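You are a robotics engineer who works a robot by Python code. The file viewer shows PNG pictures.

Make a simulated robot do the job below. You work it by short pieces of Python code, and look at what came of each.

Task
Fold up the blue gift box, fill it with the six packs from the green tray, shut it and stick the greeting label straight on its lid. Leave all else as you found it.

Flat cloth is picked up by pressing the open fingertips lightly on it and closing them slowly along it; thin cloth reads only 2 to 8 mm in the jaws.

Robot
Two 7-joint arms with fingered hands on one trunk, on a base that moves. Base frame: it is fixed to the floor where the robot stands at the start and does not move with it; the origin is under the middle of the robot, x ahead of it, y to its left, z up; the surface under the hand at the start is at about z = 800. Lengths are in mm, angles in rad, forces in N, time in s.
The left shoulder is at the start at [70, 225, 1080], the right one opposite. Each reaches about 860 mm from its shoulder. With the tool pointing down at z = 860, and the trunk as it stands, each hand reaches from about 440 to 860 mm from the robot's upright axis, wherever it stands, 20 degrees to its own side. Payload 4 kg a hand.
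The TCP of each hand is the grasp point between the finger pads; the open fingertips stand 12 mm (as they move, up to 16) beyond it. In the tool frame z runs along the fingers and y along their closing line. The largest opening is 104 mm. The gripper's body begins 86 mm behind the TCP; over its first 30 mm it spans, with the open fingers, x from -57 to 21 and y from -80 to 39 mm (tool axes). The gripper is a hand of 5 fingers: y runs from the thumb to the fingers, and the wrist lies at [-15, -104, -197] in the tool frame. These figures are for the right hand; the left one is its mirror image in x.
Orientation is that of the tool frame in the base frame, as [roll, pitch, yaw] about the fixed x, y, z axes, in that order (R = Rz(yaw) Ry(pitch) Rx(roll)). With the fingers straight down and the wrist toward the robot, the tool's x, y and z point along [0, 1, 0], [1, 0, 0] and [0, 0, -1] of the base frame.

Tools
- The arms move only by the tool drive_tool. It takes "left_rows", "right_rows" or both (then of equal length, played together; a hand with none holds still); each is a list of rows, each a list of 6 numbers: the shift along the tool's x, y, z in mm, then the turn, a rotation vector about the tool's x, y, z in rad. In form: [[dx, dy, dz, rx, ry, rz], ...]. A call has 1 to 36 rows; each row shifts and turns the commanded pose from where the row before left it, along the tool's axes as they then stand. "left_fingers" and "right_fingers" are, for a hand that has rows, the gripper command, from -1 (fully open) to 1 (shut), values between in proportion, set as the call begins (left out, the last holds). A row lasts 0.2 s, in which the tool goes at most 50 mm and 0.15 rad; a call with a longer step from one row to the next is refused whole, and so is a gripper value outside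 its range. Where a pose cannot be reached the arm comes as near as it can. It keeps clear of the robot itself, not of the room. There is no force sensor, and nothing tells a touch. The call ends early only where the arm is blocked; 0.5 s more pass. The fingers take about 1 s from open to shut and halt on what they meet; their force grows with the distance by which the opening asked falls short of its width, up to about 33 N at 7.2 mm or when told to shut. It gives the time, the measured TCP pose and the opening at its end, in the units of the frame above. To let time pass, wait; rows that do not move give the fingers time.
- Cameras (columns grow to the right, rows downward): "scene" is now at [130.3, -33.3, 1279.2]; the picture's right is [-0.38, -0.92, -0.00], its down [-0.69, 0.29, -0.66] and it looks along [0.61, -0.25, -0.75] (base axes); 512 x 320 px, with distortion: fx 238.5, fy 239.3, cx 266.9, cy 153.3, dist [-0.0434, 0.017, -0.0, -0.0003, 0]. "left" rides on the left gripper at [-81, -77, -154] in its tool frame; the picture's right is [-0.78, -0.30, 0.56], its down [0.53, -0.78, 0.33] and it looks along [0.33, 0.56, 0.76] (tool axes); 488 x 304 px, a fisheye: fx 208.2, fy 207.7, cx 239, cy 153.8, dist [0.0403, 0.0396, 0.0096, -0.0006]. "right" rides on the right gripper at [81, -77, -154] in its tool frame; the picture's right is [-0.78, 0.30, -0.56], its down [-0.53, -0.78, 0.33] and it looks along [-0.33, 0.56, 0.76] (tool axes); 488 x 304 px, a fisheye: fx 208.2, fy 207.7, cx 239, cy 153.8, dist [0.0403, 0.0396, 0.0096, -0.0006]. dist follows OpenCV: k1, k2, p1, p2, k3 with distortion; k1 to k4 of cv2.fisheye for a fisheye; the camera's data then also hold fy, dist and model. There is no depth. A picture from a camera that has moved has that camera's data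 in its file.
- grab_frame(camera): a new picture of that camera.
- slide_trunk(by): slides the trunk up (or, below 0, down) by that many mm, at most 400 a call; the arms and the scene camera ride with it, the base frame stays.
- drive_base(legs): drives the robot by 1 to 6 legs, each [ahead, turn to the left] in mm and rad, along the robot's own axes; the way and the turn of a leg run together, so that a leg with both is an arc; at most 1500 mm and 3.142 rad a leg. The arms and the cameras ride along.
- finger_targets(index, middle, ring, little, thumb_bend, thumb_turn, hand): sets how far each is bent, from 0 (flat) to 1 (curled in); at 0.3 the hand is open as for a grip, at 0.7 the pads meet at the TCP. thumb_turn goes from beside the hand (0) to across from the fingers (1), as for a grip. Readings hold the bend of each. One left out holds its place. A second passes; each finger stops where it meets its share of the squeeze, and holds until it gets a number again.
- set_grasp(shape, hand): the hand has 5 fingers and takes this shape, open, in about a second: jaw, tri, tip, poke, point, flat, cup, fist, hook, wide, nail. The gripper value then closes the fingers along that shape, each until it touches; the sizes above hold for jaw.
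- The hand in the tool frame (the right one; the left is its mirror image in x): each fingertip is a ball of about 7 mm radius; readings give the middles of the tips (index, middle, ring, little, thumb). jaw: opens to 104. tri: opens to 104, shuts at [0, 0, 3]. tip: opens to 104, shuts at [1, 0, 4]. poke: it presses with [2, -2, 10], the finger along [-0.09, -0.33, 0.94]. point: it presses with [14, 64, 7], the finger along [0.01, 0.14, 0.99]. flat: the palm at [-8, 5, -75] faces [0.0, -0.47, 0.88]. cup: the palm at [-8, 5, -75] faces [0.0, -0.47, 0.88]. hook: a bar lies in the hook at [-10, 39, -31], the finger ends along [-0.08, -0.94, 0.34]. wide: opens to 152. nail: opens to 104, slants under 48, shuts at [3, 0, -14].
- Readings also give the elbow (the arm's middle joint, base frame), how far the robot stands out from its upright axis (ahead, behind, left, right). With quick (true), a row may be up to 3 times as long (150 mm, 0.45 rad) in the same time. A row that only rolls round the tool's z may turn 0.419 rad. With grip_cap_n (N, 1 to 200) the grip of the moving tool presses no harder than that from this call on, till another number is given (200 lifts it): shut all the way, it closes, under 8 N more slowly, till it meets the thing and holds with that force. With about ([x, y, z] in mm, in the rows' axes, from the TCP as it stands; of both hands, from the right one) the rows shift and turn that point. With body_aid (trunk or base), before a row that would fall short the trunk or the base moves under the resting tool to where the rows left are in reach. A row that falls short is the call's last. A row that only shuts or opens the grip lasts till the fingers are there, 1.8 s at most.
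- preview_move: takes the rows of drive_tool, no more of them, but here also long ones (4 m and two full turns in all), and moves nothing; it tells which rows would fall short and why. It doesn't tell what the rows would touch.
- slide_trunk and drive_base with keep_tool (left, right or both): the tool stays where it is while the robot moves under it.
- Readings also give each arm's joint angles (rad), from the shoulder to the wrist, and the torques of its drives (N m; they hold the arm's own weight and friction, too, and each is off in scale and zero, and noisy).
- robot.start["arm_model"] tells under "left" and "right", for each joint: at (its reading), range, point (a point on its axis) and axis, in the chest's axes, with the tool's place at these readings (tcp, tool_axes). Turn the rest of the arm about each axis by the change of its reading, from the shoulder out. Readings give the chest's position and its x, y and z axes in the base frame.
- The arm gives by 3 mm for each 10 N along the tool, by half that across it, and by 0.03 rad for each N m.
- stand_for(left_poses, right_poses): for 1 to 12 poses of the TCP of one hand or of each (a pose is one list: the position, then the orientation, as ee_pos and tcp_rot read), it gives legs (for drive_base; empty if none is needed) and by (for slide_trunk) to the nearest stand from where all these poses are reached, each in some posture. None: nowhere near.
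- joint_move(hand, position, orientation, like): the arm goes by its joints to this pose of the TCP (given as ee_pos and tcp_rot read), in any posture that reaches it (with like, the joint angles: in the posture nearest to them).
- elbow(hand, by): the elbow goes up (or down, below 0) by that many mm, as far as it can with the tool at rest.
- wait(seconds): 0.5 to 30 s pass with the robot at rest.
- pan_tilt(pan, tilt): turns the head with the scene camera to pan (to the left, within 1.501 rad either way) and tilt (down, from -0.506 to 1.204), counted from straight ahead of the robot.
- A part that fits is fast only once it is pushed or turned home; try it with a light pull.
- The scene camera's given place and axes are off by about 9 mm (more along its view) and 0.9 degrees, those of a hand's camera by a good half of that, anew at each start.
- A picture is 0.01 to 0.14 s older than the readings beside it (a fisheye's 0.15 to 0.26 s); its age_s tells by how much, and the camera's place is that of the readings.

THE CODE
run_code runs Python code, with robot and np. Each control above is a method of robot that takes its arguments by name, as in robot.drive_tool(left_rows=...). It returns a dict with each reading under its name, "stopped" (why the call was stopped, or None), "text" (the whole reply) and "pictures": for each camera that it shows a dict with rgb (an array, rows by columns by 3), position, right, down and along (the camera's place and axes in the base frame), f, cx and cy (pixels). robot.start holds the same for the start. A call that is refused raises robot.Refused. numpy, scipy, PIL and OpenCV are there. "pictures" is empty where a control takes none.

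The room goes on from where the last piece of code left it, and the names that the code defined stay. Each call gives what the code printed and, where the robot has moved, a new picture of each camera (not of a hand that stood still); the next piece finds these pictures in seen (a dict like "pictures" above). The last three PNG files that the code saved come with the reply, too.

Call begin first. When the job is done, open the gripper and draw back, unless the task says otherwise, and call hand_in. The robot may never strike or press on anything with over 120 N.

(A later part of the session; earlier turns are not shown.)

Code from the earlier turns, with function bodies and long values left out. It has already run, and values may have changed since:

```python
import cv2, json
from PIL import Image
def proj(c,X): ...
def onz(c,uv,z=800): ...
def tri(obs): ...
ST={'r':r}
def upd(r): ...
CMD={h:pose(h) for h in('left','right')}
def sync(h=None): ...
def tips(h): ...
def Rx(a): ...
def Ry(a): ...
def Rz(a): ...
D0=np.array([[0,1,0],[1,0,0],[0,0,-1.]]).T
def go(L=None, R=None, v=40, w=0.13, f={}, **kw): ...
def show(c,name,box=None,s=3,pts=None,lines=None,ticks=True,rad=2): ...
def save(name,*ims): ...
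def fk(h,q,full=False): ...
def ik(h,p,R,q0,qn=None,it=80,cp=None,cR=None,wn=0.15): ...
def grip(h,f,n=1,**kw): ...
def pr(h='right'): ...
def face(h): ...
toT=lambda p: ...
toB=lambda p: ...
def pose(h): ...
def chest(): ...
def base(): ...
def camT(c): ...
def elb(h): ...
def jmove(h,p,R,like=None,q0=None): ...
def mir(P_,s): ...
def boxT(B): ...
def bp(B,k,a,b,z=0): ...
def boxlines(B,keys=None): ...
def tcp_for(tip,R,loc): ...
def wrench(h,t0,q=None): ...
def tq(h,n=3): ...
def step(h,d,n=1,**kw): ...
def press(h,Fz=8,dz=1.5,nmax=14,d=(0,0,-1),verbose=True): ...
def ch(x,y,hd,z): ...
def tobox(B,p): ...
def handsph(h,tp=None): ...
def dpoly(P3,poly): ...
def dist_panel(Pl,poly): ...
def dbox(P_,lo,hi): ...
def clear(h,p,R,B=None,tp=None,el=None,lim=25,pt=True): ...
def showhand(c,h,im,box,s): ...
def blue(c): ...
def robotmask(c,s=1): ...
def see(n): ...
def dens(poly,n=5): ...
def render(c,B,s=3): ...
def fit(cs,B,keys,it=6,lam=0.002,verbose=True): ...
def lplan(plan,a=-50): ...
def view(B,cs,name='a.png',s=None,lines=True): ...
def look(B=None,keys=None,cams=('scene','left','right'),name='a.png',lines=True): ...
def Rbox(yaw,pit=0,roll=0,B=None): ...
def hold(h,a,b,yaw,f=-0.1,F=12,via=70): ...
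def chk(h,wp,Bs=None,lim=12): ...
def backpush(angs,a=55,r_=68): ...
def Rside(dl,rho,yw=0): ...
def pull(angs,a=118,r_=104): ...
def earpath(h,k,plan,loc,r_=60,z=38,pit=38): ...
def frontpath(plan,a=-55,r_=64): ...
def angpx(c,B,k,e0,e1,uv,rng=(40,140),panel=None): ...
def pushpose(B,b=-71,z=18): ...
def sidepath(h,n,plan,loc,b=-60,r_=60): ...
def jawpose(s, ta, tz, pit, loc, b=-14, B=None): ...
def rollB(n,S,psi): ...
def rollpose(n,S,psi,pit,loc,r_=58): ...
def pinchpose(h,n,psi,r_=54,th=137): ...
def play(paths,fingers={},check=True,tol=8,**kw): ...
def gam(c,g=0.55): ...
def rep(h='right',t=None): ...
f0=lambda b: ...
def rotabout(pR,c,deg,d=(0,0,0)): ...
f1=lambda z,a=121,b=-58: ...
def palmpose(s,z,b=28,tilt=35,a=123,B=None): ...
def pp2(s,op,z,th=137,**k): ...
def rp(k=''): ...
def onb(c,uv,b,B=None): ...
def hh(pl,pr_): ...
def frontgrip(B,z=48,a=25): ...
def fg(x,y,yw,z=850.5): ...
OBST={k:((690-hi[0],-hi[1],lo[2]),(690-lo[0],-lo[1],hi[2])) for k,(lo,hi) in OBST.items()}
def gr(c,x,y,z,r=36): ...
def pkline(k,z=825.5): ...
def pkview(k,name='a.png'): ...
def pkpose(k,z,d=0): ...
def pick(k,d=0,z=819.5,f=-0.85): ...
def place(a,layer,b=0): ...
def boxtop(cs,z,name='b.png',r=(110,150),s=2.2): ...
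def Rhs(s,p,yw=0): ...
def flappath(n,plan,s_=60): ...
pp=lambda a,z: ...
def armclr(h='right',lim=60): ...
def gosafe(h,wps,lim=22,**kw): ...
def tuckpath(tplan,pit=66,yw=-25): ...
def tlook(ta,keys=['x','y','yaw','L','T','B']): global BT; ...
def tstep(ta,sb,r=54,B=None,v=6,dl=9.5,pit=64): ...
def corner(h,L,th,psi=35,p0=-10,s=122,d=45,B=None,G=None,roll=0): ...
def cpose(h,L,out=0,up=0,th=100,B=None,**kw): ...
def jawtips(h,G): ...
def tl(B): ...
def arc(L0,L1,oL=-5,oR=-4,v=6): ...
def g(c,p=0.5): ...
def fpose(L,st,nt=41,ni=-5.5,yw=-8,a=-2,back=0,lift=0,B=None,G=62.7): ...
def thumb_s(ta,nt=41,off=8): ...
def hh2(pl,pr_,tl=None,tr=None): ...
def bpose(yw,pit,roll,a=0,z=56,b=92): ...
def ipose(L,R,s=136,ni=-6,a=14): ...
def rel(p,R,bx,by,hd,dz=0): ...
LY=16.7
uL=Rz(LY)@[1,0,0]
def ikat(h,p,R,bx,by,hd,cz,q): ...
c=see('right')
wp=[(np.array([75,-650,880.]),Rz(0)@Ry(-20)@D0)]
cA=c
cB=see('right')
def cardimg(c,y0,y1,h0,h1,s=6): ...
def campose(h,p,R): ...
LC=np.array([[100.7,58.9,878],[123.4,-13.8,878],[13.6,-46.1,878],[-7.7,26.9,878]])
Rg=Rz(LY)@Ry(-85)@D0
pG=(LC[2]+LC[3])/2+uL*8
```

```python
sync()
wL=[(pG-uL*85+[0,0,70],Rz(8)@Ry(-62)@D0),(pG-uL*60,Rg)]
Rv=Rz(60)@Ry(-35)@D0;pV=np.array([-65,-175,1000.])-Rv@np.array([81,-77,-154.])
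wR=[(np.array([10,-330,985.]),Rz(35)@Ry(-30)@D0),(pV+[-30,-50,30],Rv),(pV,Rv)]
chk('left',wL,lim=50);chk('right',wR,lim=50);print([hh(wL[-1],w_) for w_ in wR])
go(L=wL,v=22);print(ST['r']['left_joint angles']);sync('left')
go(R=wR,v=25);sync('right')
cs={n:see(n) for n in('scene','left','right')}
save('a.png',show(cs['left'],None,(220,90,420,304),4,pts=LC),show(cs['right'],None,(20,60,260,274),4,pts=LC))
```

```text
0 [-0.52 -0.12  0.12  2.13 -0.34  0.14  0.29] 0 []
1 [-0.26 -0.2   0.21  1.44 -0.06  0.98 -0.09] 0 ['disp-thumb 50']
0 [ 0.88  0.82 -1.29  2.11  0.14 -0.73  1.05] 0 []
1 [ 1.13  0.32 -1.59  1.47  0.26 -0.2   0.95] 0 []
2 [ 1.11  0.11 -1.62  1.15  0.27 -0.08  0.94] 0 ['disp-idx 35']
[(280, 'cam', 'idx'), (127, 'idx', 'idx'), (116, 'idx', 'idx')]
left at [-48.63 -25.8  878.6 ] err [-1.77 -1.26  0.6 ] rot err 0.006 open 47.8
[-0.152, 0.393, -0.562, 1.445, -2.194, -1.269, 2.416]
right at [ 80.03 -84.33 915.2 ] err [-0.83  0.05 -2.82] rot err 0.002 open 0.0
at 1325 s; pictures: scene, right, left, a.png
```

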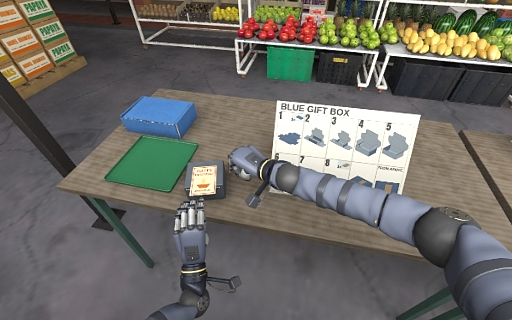

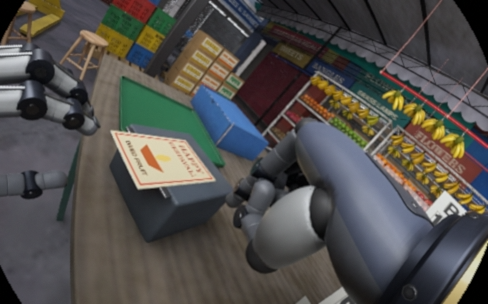

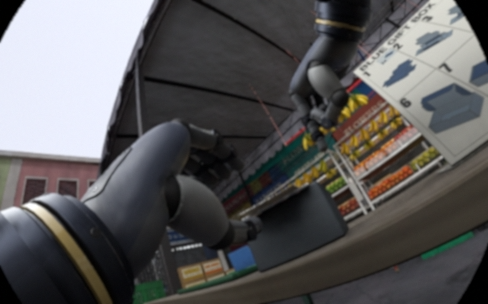

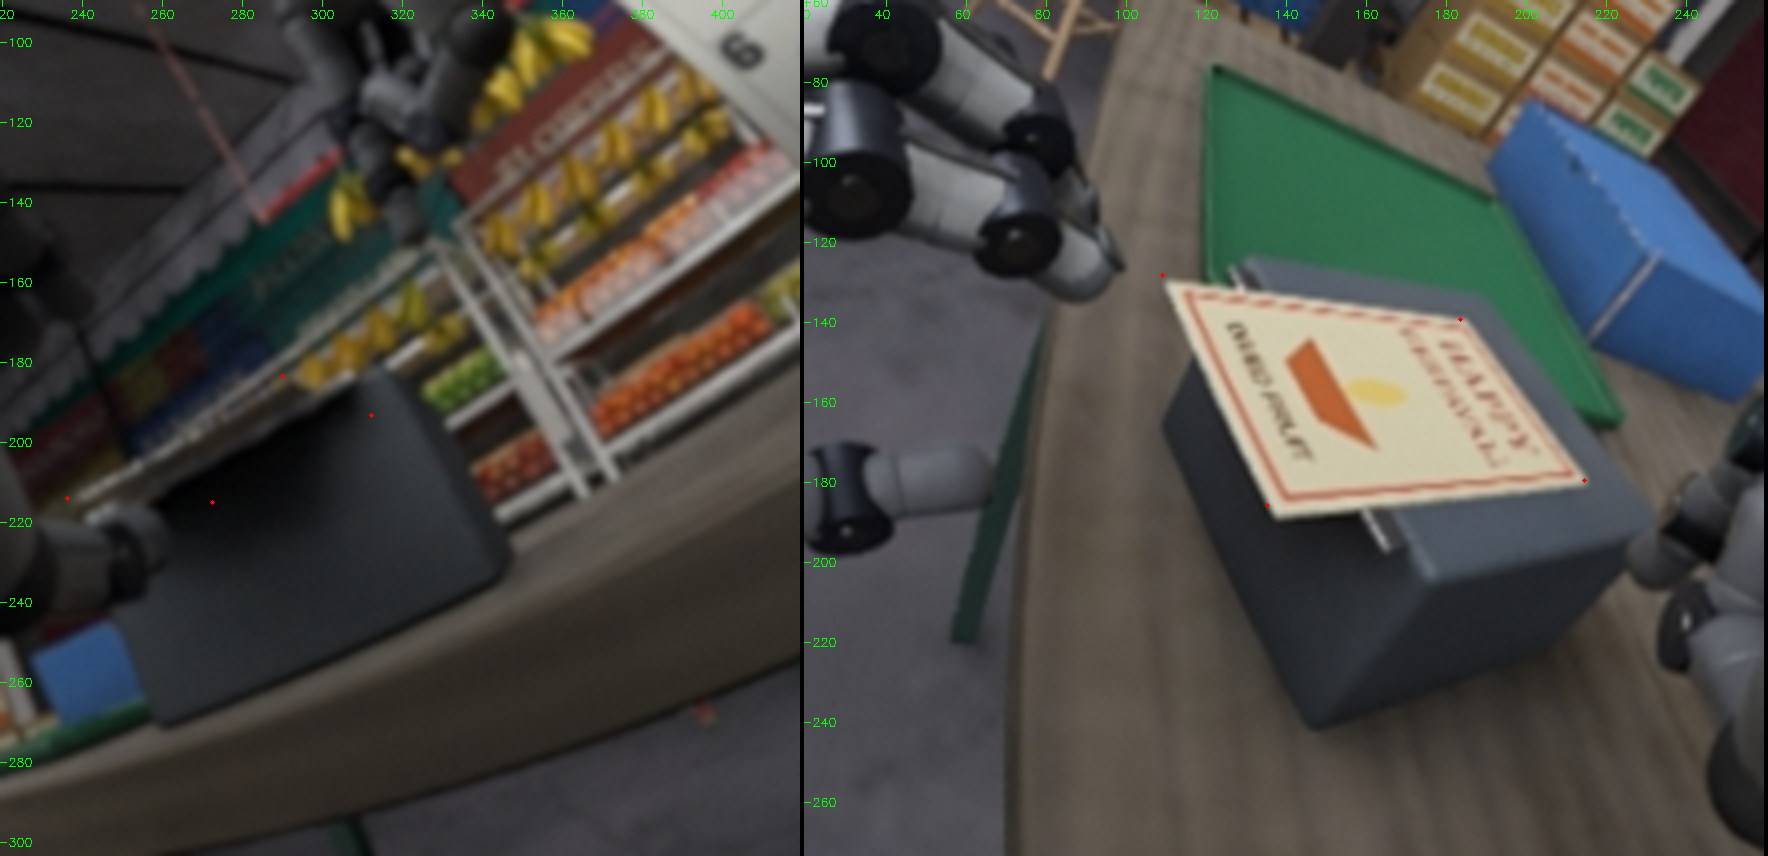

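```python
LABV2=cs
save('b.png',show(g(cs['left']),None,(225,170,335,240),9),show(cs['scene'],None,(175,150,235,210),10))
pf=np.array([-165,-45,955.]);Rf=Rz(10)@Ry(-88)@D0
go(R=[(pV+[-40,-120,80],Rv)],v=25)
go(L=[(pG-uL*110+[0,0,20],Rg),(pf,Rf)],v=22);print(ST['r']['left_joint angles'])
q,e,el,m=ik('left',pf,Rf,[-0.5,0,0,1.9,0,0.7,0],qn=[-0.5,0.05,0,1.9,0,0.7,0],it=80);print(q,e,el)
q0=np.array(ST['r']['left_joint angles']);cp,cRm=chest()
for t in np.linspace(0,1,7):
    pp,T=fk('left',q0+(q-q0)*t)[:2];P=cp+cRm@pp;print(P.round(),clear('left',P,cRm@T,None,lim=80,pt=False),hh((P,cRm@T),pose('right')))
```

```text
right at [  38.95 -202.13  999.  ] err [-1.9   2.25  0.98] rot err 0.003 open 0.0
left at [-160.51  -46.4   956.3 ] err [ 4.49 -1.4   1.3 ] rot err 0.006 open 47.8
[-0.49, 0.592, -0.576, 1.901, -2.255, -1.307, 2.314]
[-0.68 -0.04  0.01  1.9   0.11  0.98 -0.15] 6.384056227364414e-13 [-648.33  -76.31  984.95]
[-161.  -45.  956.] [] (230, 'idx', 'idx')
[-134.  -30.  847.] [] (236, 'idx', 'idx')
[-146.  -63.  766.] [] (252, 'mid', 'idx')
[-160. -124.  748.] [] (248, 'mid', 'idx')
[-154. -164.  796.] [] (214, 'mid', 'idx')
[-143. -140.  880.] [] (182, 'idx', 'idx')
[-165.  -45.  955.] [] (233, 'idx', 'idx')
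at 1329 s; pictures: scene, right, left, b.png
```

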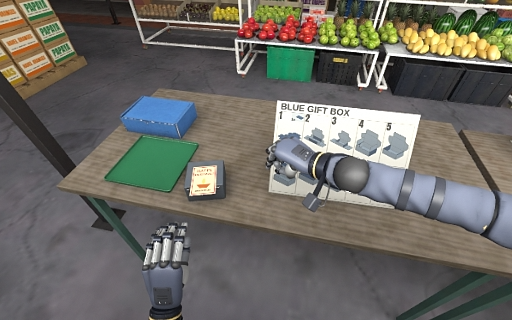

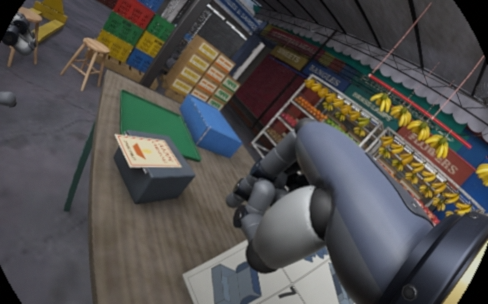

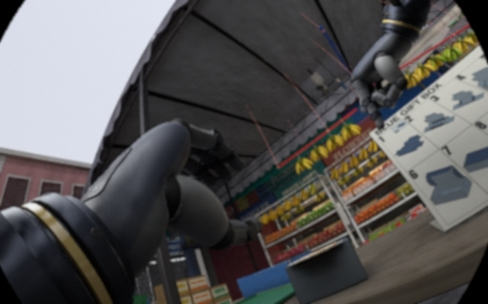

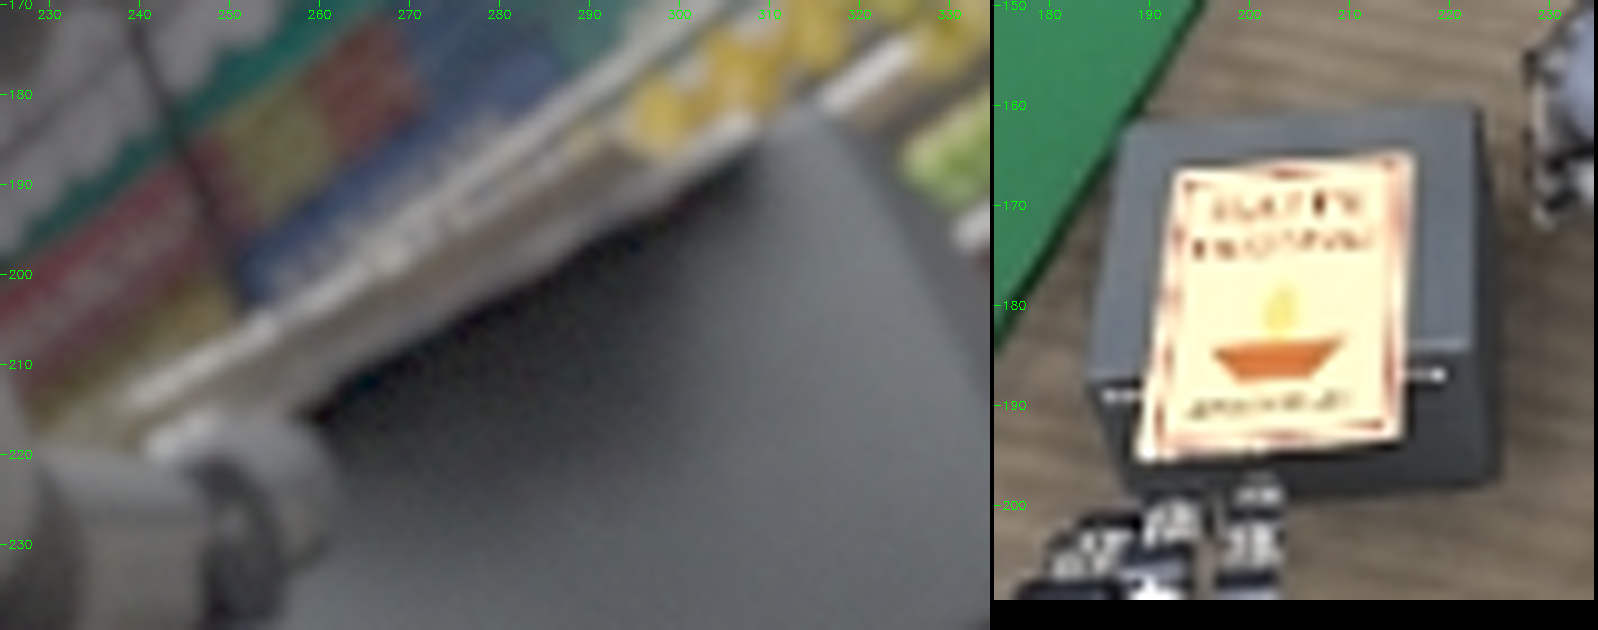

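```python
try: jmove('left',pf,Rf,like=q)
except robot.Refused as e: print('refused',e)
cs=LABV2
BL=tri([(cs['right'],(109.5,129.5)),(cs['scene'],(188.5,195.6)),(cs['left'],(238,213.5))]);BR=tri([(cs['right'],(137,189.3)),(cs['scene'],(215.4,193.4)),(cs['left'],(293,184))])
TL=tri([(cs['right'],(184,138.5)),(cs['scene'],(192.5,166.4))]);TR_=tri([(cs['right'],(215.5,179.5)),(cs['scene'],(216.3,164.5))])
print(BL,BR,TL,TR_,sep='\n')
print('plate end',tri([(cs['right'],(166,197)),(cs['scene'],(219.7,187))]),'disp corner',tri([(cs['right'],(176,205)),(cs['scene'],(222.3,184))]))
```

```text
left [-165.32  -44.77  955.4 ] [-0.688, -0.028, 0.009, 1.899, 0.122, 0.981, -0.162] [-647.09  -71.48  986.2 ]
(array([ -7.63,  25.69, 877.59]), [0.5, 1.7, 1.3])
(array([ 15.05, -48.11, 876.19]), [0.4, 0.5, 0.2])
(array([102.07,  60.93, 878.35]), [0.4, 0.4])
(array([126.09, -12.77, 877.54]), [0.1, 0.1])
plate end (array([ 40.79, -53.2 , 877.1 ]), [1.4, 1.4]) disp corner (array([ 56.48, -55.11, 870.53]), [0.1, 0.1])
at 1334 s; pictures: scene, left
```

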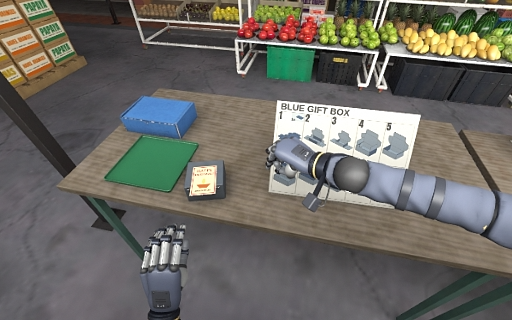

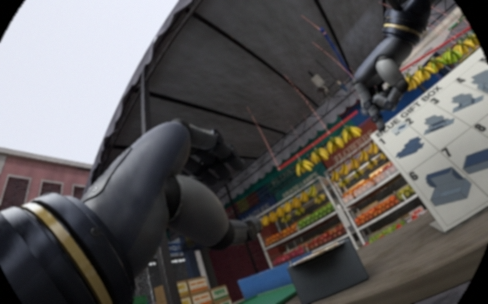

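```python
LC=np.array([TL[0],TR_[0],BR[0],BL[0]]);LC[:,2]=877.3;LY=17.6;uL=Rz(LY)@[1,0,0]
upd(robot.set_grasp(shape='tri',hand='left'));grip('left',0.35,3);pr('left');sync()
Rg=Rz(LY)@Ry(-86)@D0;pE=(LC[2]+LC[3])/2
pG=tcp_for(pE+uL*10,Rg,[0,0,3.3])
go(L=[(pG-uL*90+[0,0,5],Rg),(pG-uL*40,Rg)],v=20);print(ST['r']['left_joint angles']);sync('left')
Rv2=Rz(62)@Ry(-35)@D0;pV2=np.array([-55,-160,985.])-Rv2@np.array([81,-77,-154.]);print(pV2,clear('right',pV2,Rv2,None,lim=40,pt=False),hh((pG,Rg),(pV2,Rv2)))
go(R=[(pV+[-10,-20,20],Rv),(pV,Rv)],v=20);sync('right')
go(L=[(pG-uL*22,Rg)],v=6)
def lablook(pts=None,bl=(200,120,360,270),br=(30,70,230,240)):
    cs={n:see(n) for n in('scene','left','right')};ST['cl']=cs
    P=LC if pts is None else pts
    save('a.png',show(g(cs['left'],.6),None,bl,5,pts=P),show(cs['right'],None,br,5,pts=P));return cs
cs=lablook(np.vstack([LC,tips('left')[[0,1,4]]]));print((tips('left')[[0,1,4]]-pE)@Rz(LY))
```

```text
tri 34.3 [0.57, 0.57, 0.95, 0.96, 0.57, 1.0] [[-9.2, 24.0, 4.1], [8.4, 24.1, 4.9], [25.5, -7.1, -55.0], [36.6, -8.3, -62.1], [-0.5, -25.0, 2.5]]
left at [-27.47 -21.75 874.6 ] err [ 0.56 -0.48 -2.93] rot err 0.003 open 34.6
[-0.166, 0.223, -0.332, 1.372, 0.705, 1.152, -0.588]
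[ 87.6  -64.34 903.02] ['disp-idx 14'] (68, 'idx', 'idx')
right at [ 81.97 -85.5  918.7 ] err [ 1.12 -1.12  0.68] rot err 0.002 open 0.0
left at [-12.85 -15.89 879.7 ] err [-1.98 -0.06  2.17] rot err 0.003 open 34.6
[[-11.43  -8.64  26.06]
 [-10.66   8.96  26.1 ]
 [-16.43   0.05 -22.71]]
at 1342 s; pictures: scene, right, left, a.png
```

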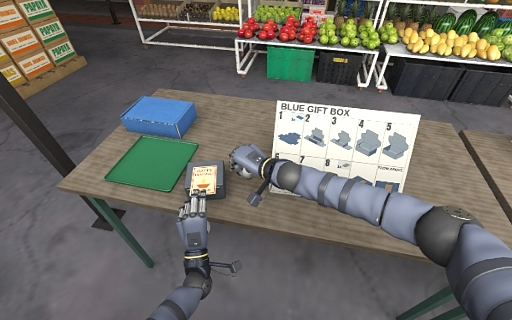

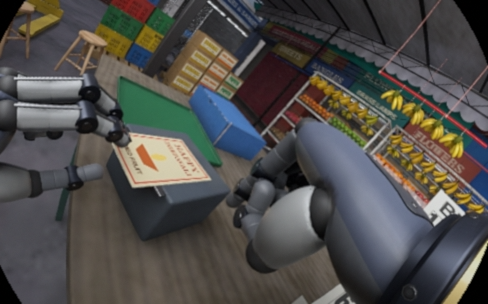

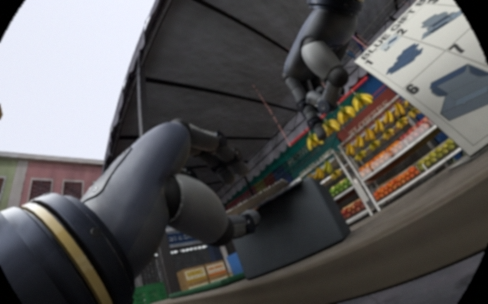

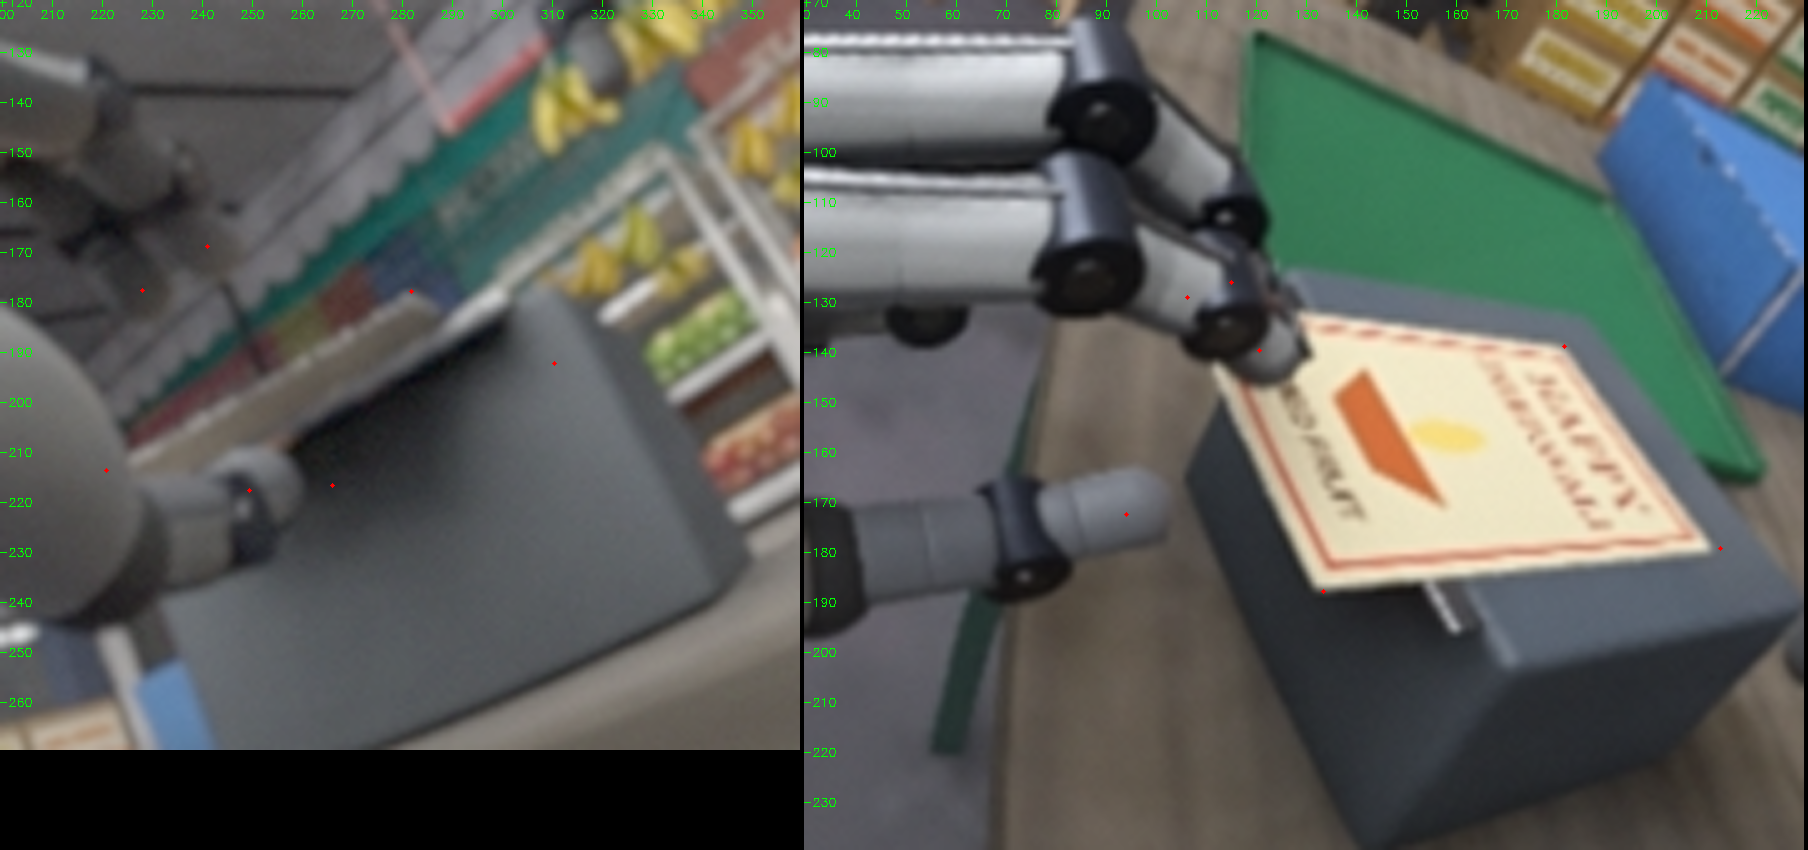

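```python
sync('left')
go(L=[(pG,Rg)],v=4)
grip('left',0.8,3,grip_cap_n=10);pr('left');print(pose('left')[0]-pG)
cs=lablook(np.vstack([LC,tips('left')[[0,1,4]]]));print((tips('left')[[0,1,4]]-pE)@Rz(LY))
```

```text
left at [ 11.55  -9.14 877.1 ] err [ 1.45  0.04 -0.43] rot err 0.003 open 34.6
tri 9.8 [0.65, 0.66, 0.95, 0.96, 0.66, 1.0] [[-7.9, 12.9, 4.1], [9.8, 12.2, 3.4], [25.4, -7.1, -55.6], [35.3, -8.6, -62.0], [0.4, -12.2, 3.2]]
[ 1.26 -0.02 -0.53]
[[ 12.85  -8.3   12.3 ]
 [ 12.12   9.4   11.64]
 [ 10.27   0.   -12.69]]
at 1346 s; pictures: scene, left, a.png
```

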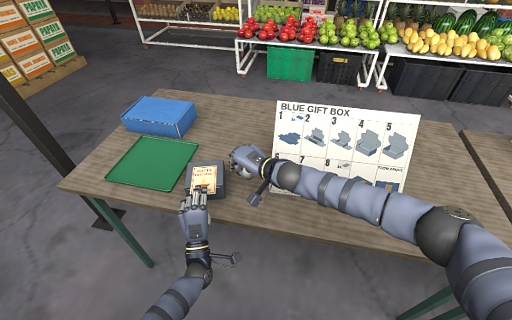

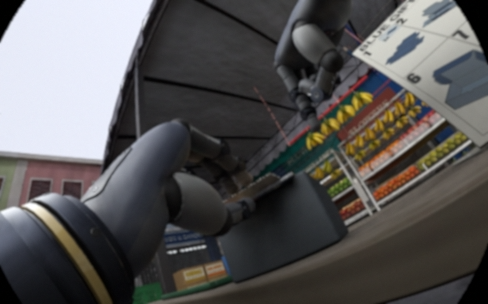

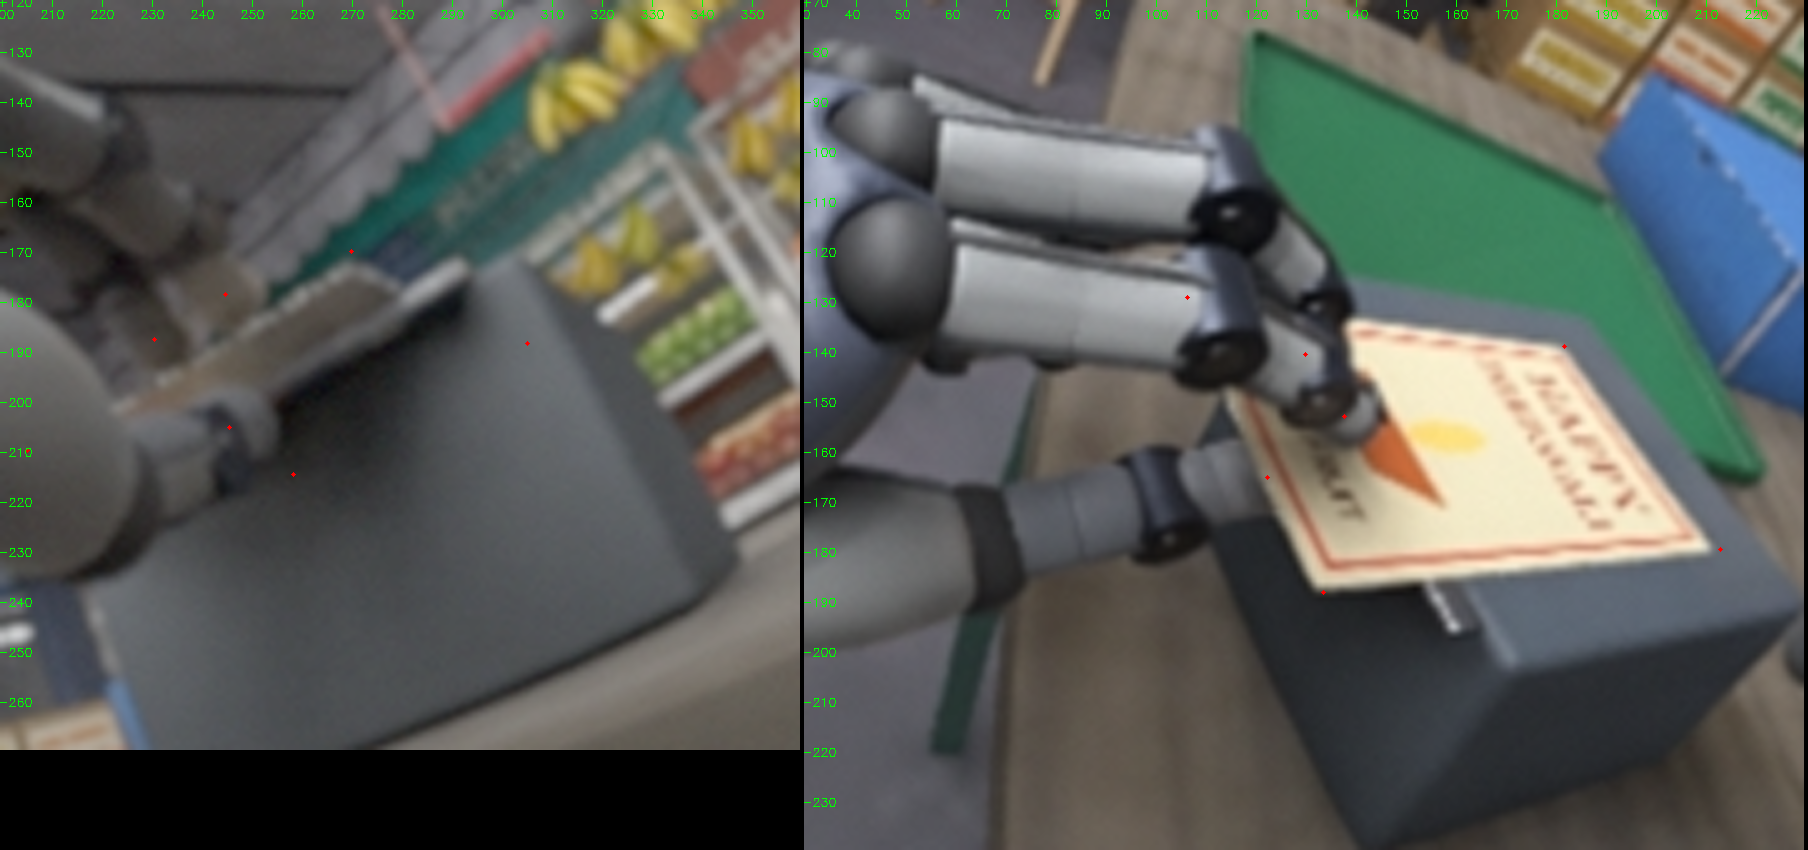

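```python
t0l=tq('left')
grip('left',1,2,grip_cap_n=12);pr('left');print(pose('left')[0]-pG,wrench('left',t0l))
cs=lablook(np.vstack([LC,tips('left')[[0,1,4]]]));print((tips('left')[[0,1,4]]-pE)@Rz(LY))
```

```text
tri 0.0 [0.71, 0.71, 0.98, 0.99, 0.7, 1.0] [[-9.1, 3.0, 3.8], [9.3, 3.8, 3.0], [25.9, -6.6, -60.5], [35.7, -7.6, -66.1], [-0.3, -5.8, 3.0]]
[ 1.26 -0.02 -0.33] [-0.02 -0.72  0.11]
[[11.89 -9.5   2.63]
 [11.16  8.9   3.49]
 [10.5  -0.7  -6.09]]
at 1348 s; pictures: scene, left, a.png
```

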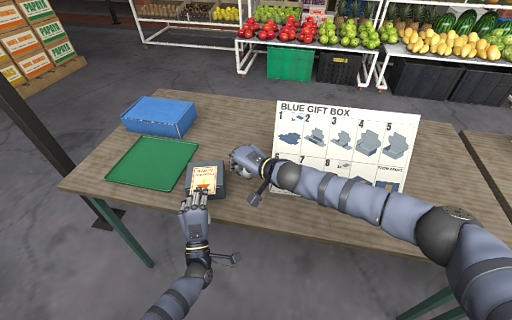

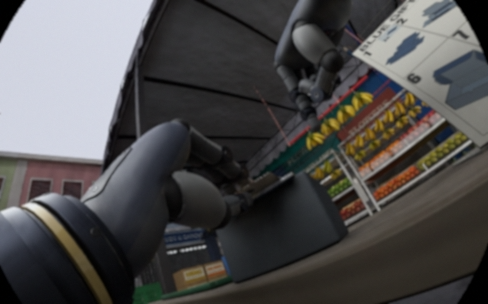

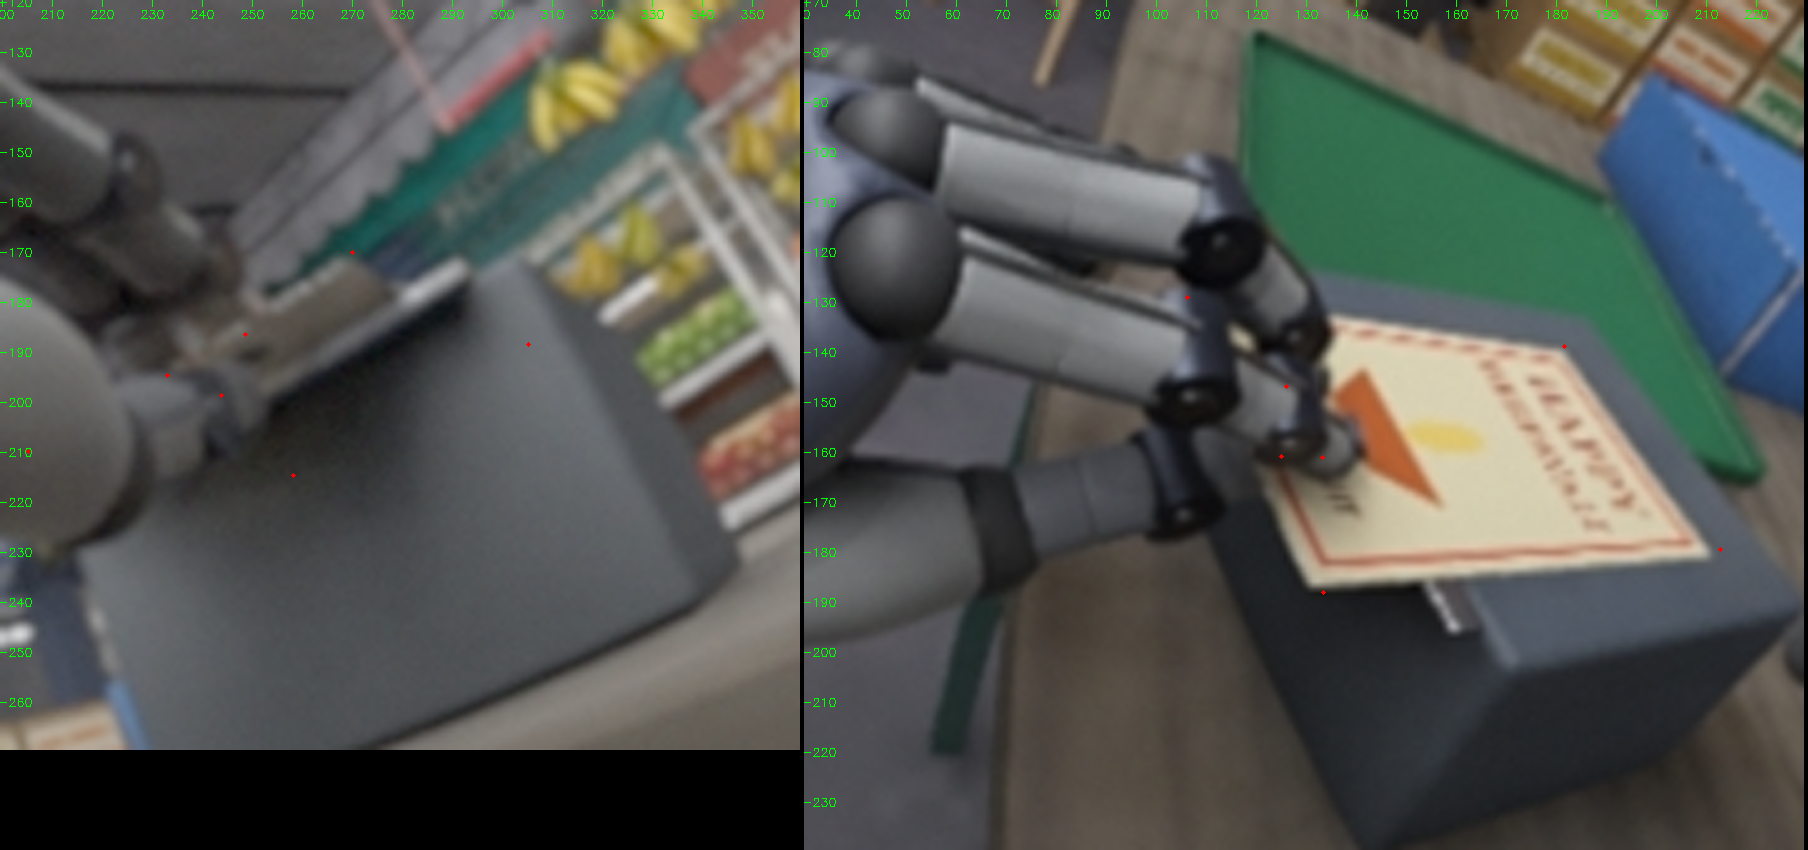

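```python
go(L=[(CMD['left'][0]+[0,0,8],None)],v=2);pr('left');print(wrench('left',t0l))
cs=lablook(np.vstack([LC]))
```

```text
left at [ 13.06  -9.61 885.4 ] err [ 2.96 -0.43 -0.13] rot err 0.003 open 0.0
tri 0.0 [0.7, 0.71, 1.0, 1.0, 0.7, 1.0] [[-9.1, 3.0, 3.8], [9.3, 3.8, 3.0], [25.0, -4.2, -64.9], [37.0, -5.8, -69.5], [-0.3, -5.8, 3.0]]
[ 0.62  0.93 -0.84]
at 1350 s; pictures: scene, left, a.png
```

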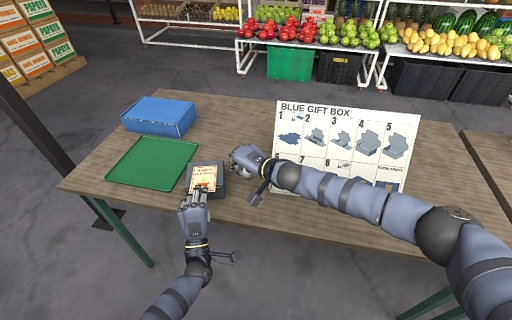

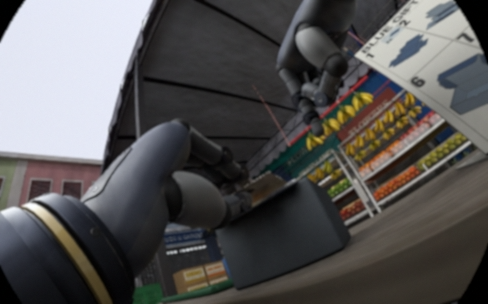

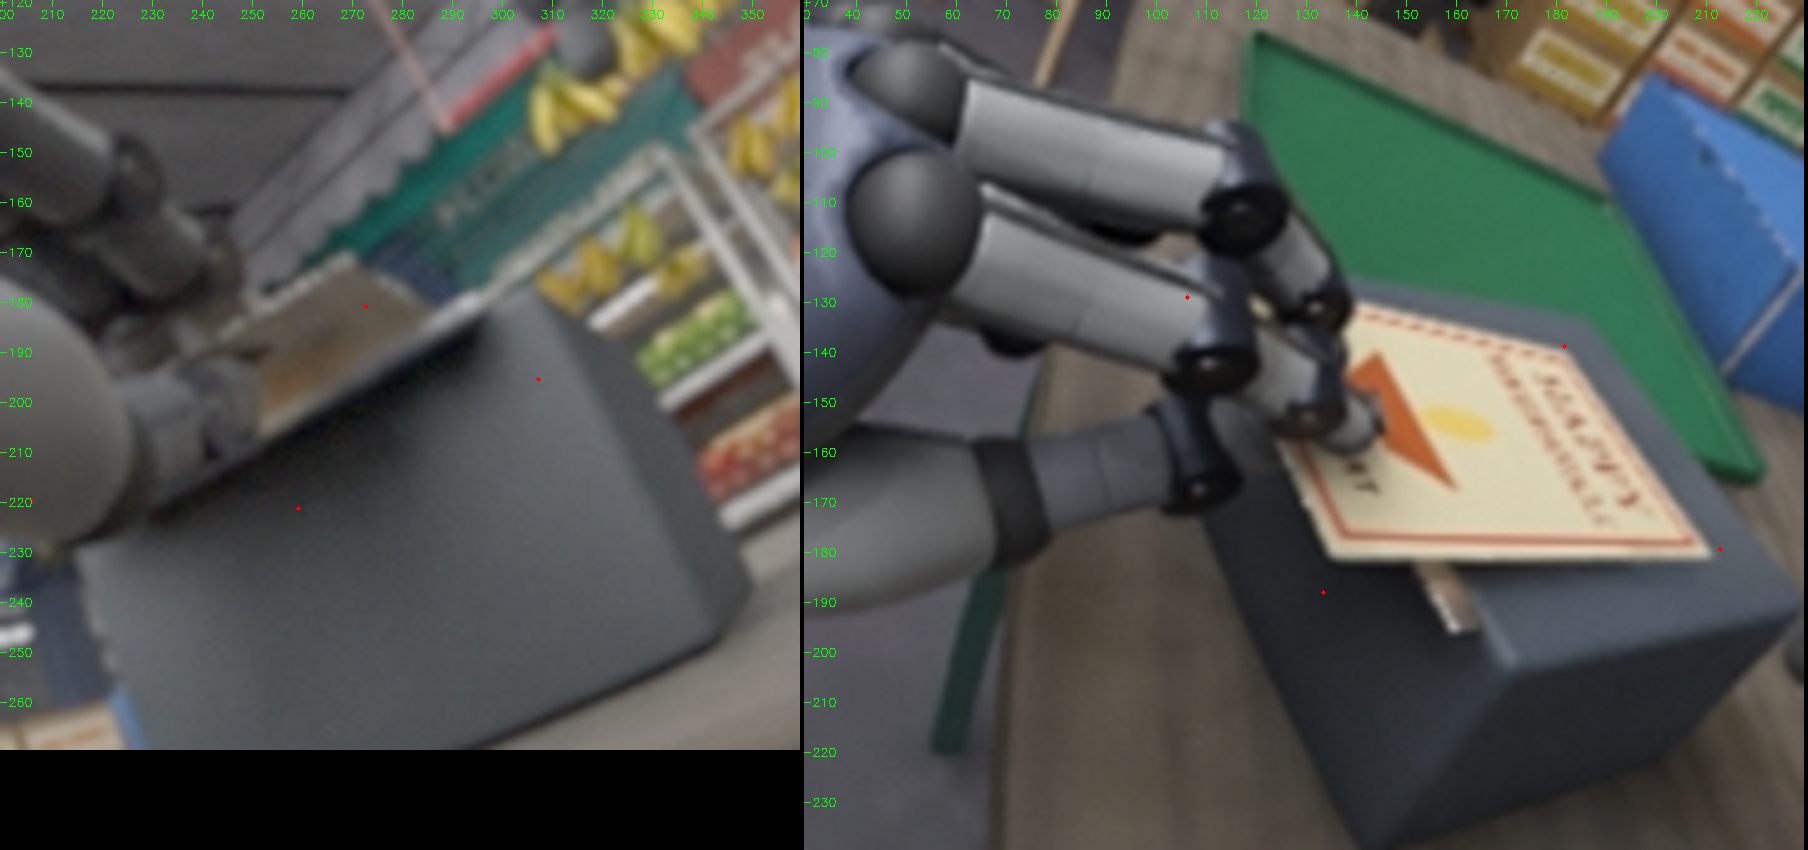

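```python
go(L=[(CMD['left'][0]+[0,0,14],None)],v=3);pr('left');print(wrench('left',t0l))
cs=lablook(np.vstack([LC]))
```

```text
left at [ 11.57  -7.87 899.7 ] err [1.47 1.31 0.17] rot err 0.002 open 0.0
tri 0.0 [0.7, 0.71, 1.0, 1.0, 0.7, 1.0] [[-9.1, 3.0, 3.8], [9.3, 3.8, 3.0], [24.8, -4.3, -66.3], [37.0, -5.8, -69.5], [-0.3, -5.8, 3.0]]
[-0.48  0.32 -0.19]
at 1351 s; pictures: scene, left, a.png
```

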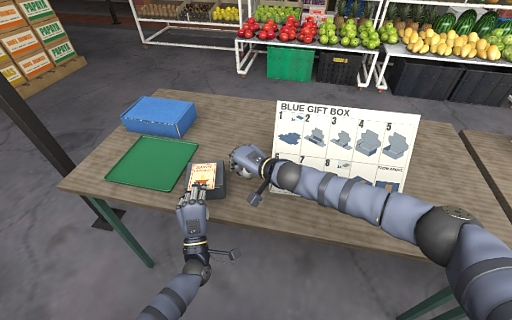

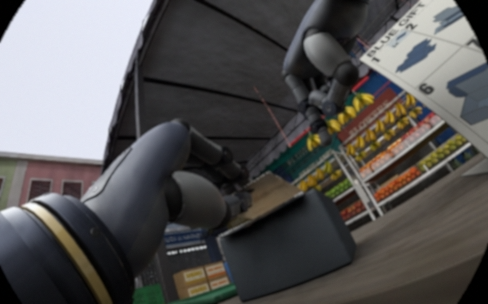

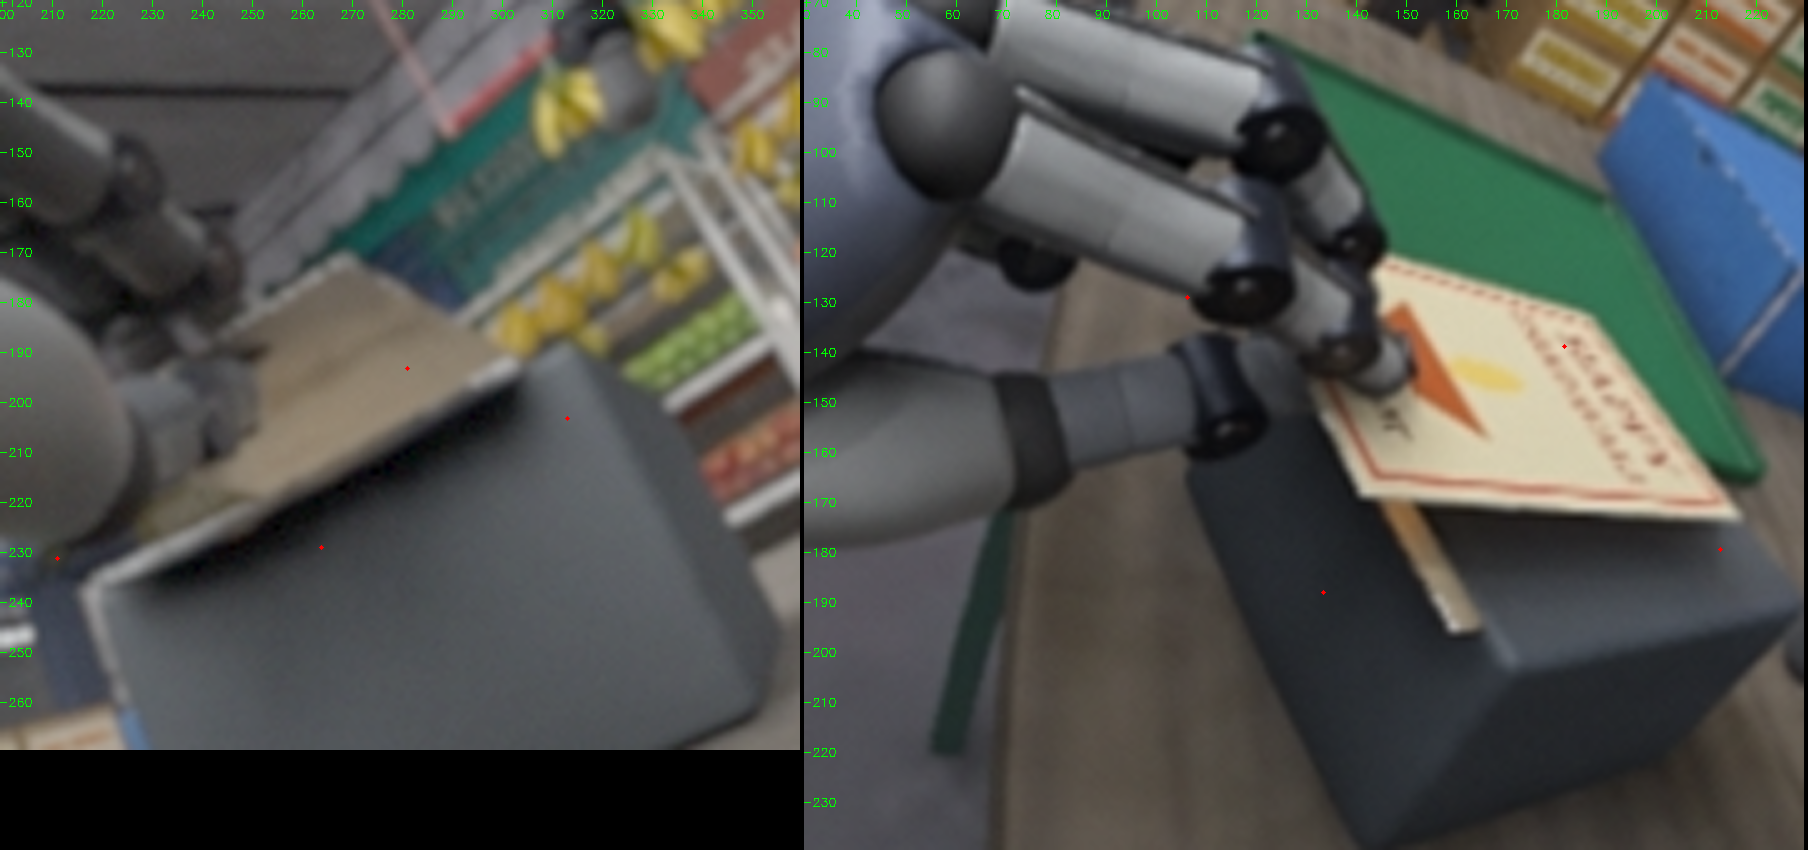

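```python
go(L=[(CMD['left'][0]+[0,0,18],None)],v=4);sync('left')
pl_,Rl_=pose('left')
def labcorn(p,R,x0=0,y0=-1,z0=-7.5,pit=2,yaw=0,roll=0,Ln=115.5,Wd=76.5):
    # label frame in left tool: length along +z, width along x
    Q=Rx(pit)@Ry(yaw)@Rz(roll);P=np.array([[Wd/2,0,Ln],[-Wd/2,0,Ln],[-Wd/2,0,0],[Wd/2,0,0]])@Q.T+[x0,y0,z0]
    return p+P@R.T
cs=lablook(labcorn(pl_,Rl_),br=(60,50,260,220));show(cs['scene'],'b.png',(170,140,240,210),10,pts=labcorn(pl_,Rl_))
for n in cs: print(n,proj(cs[n],labcorn(pl_,Rl_)).round(1).tolist())
```

```text
left at [  9.91  -8.92 916.8 ] err [-0.19  0.26 -0.73] rot err 0.002 open 0.0
scene [[190.9, 161.3], [215.0, 159.2], [213.4, 184.9], [186.1, 187.4]]
left [[261.3, 223.3], [308.9, 197.7], [269.7, 172.4], [204.5, 211.6]]
right [[191.4, 124.2], [224.4, 164.2], [152.7, 153.9], [120.5, 97.5]]
at 1352 s; pictures: scene, left, a.png, b.png
```

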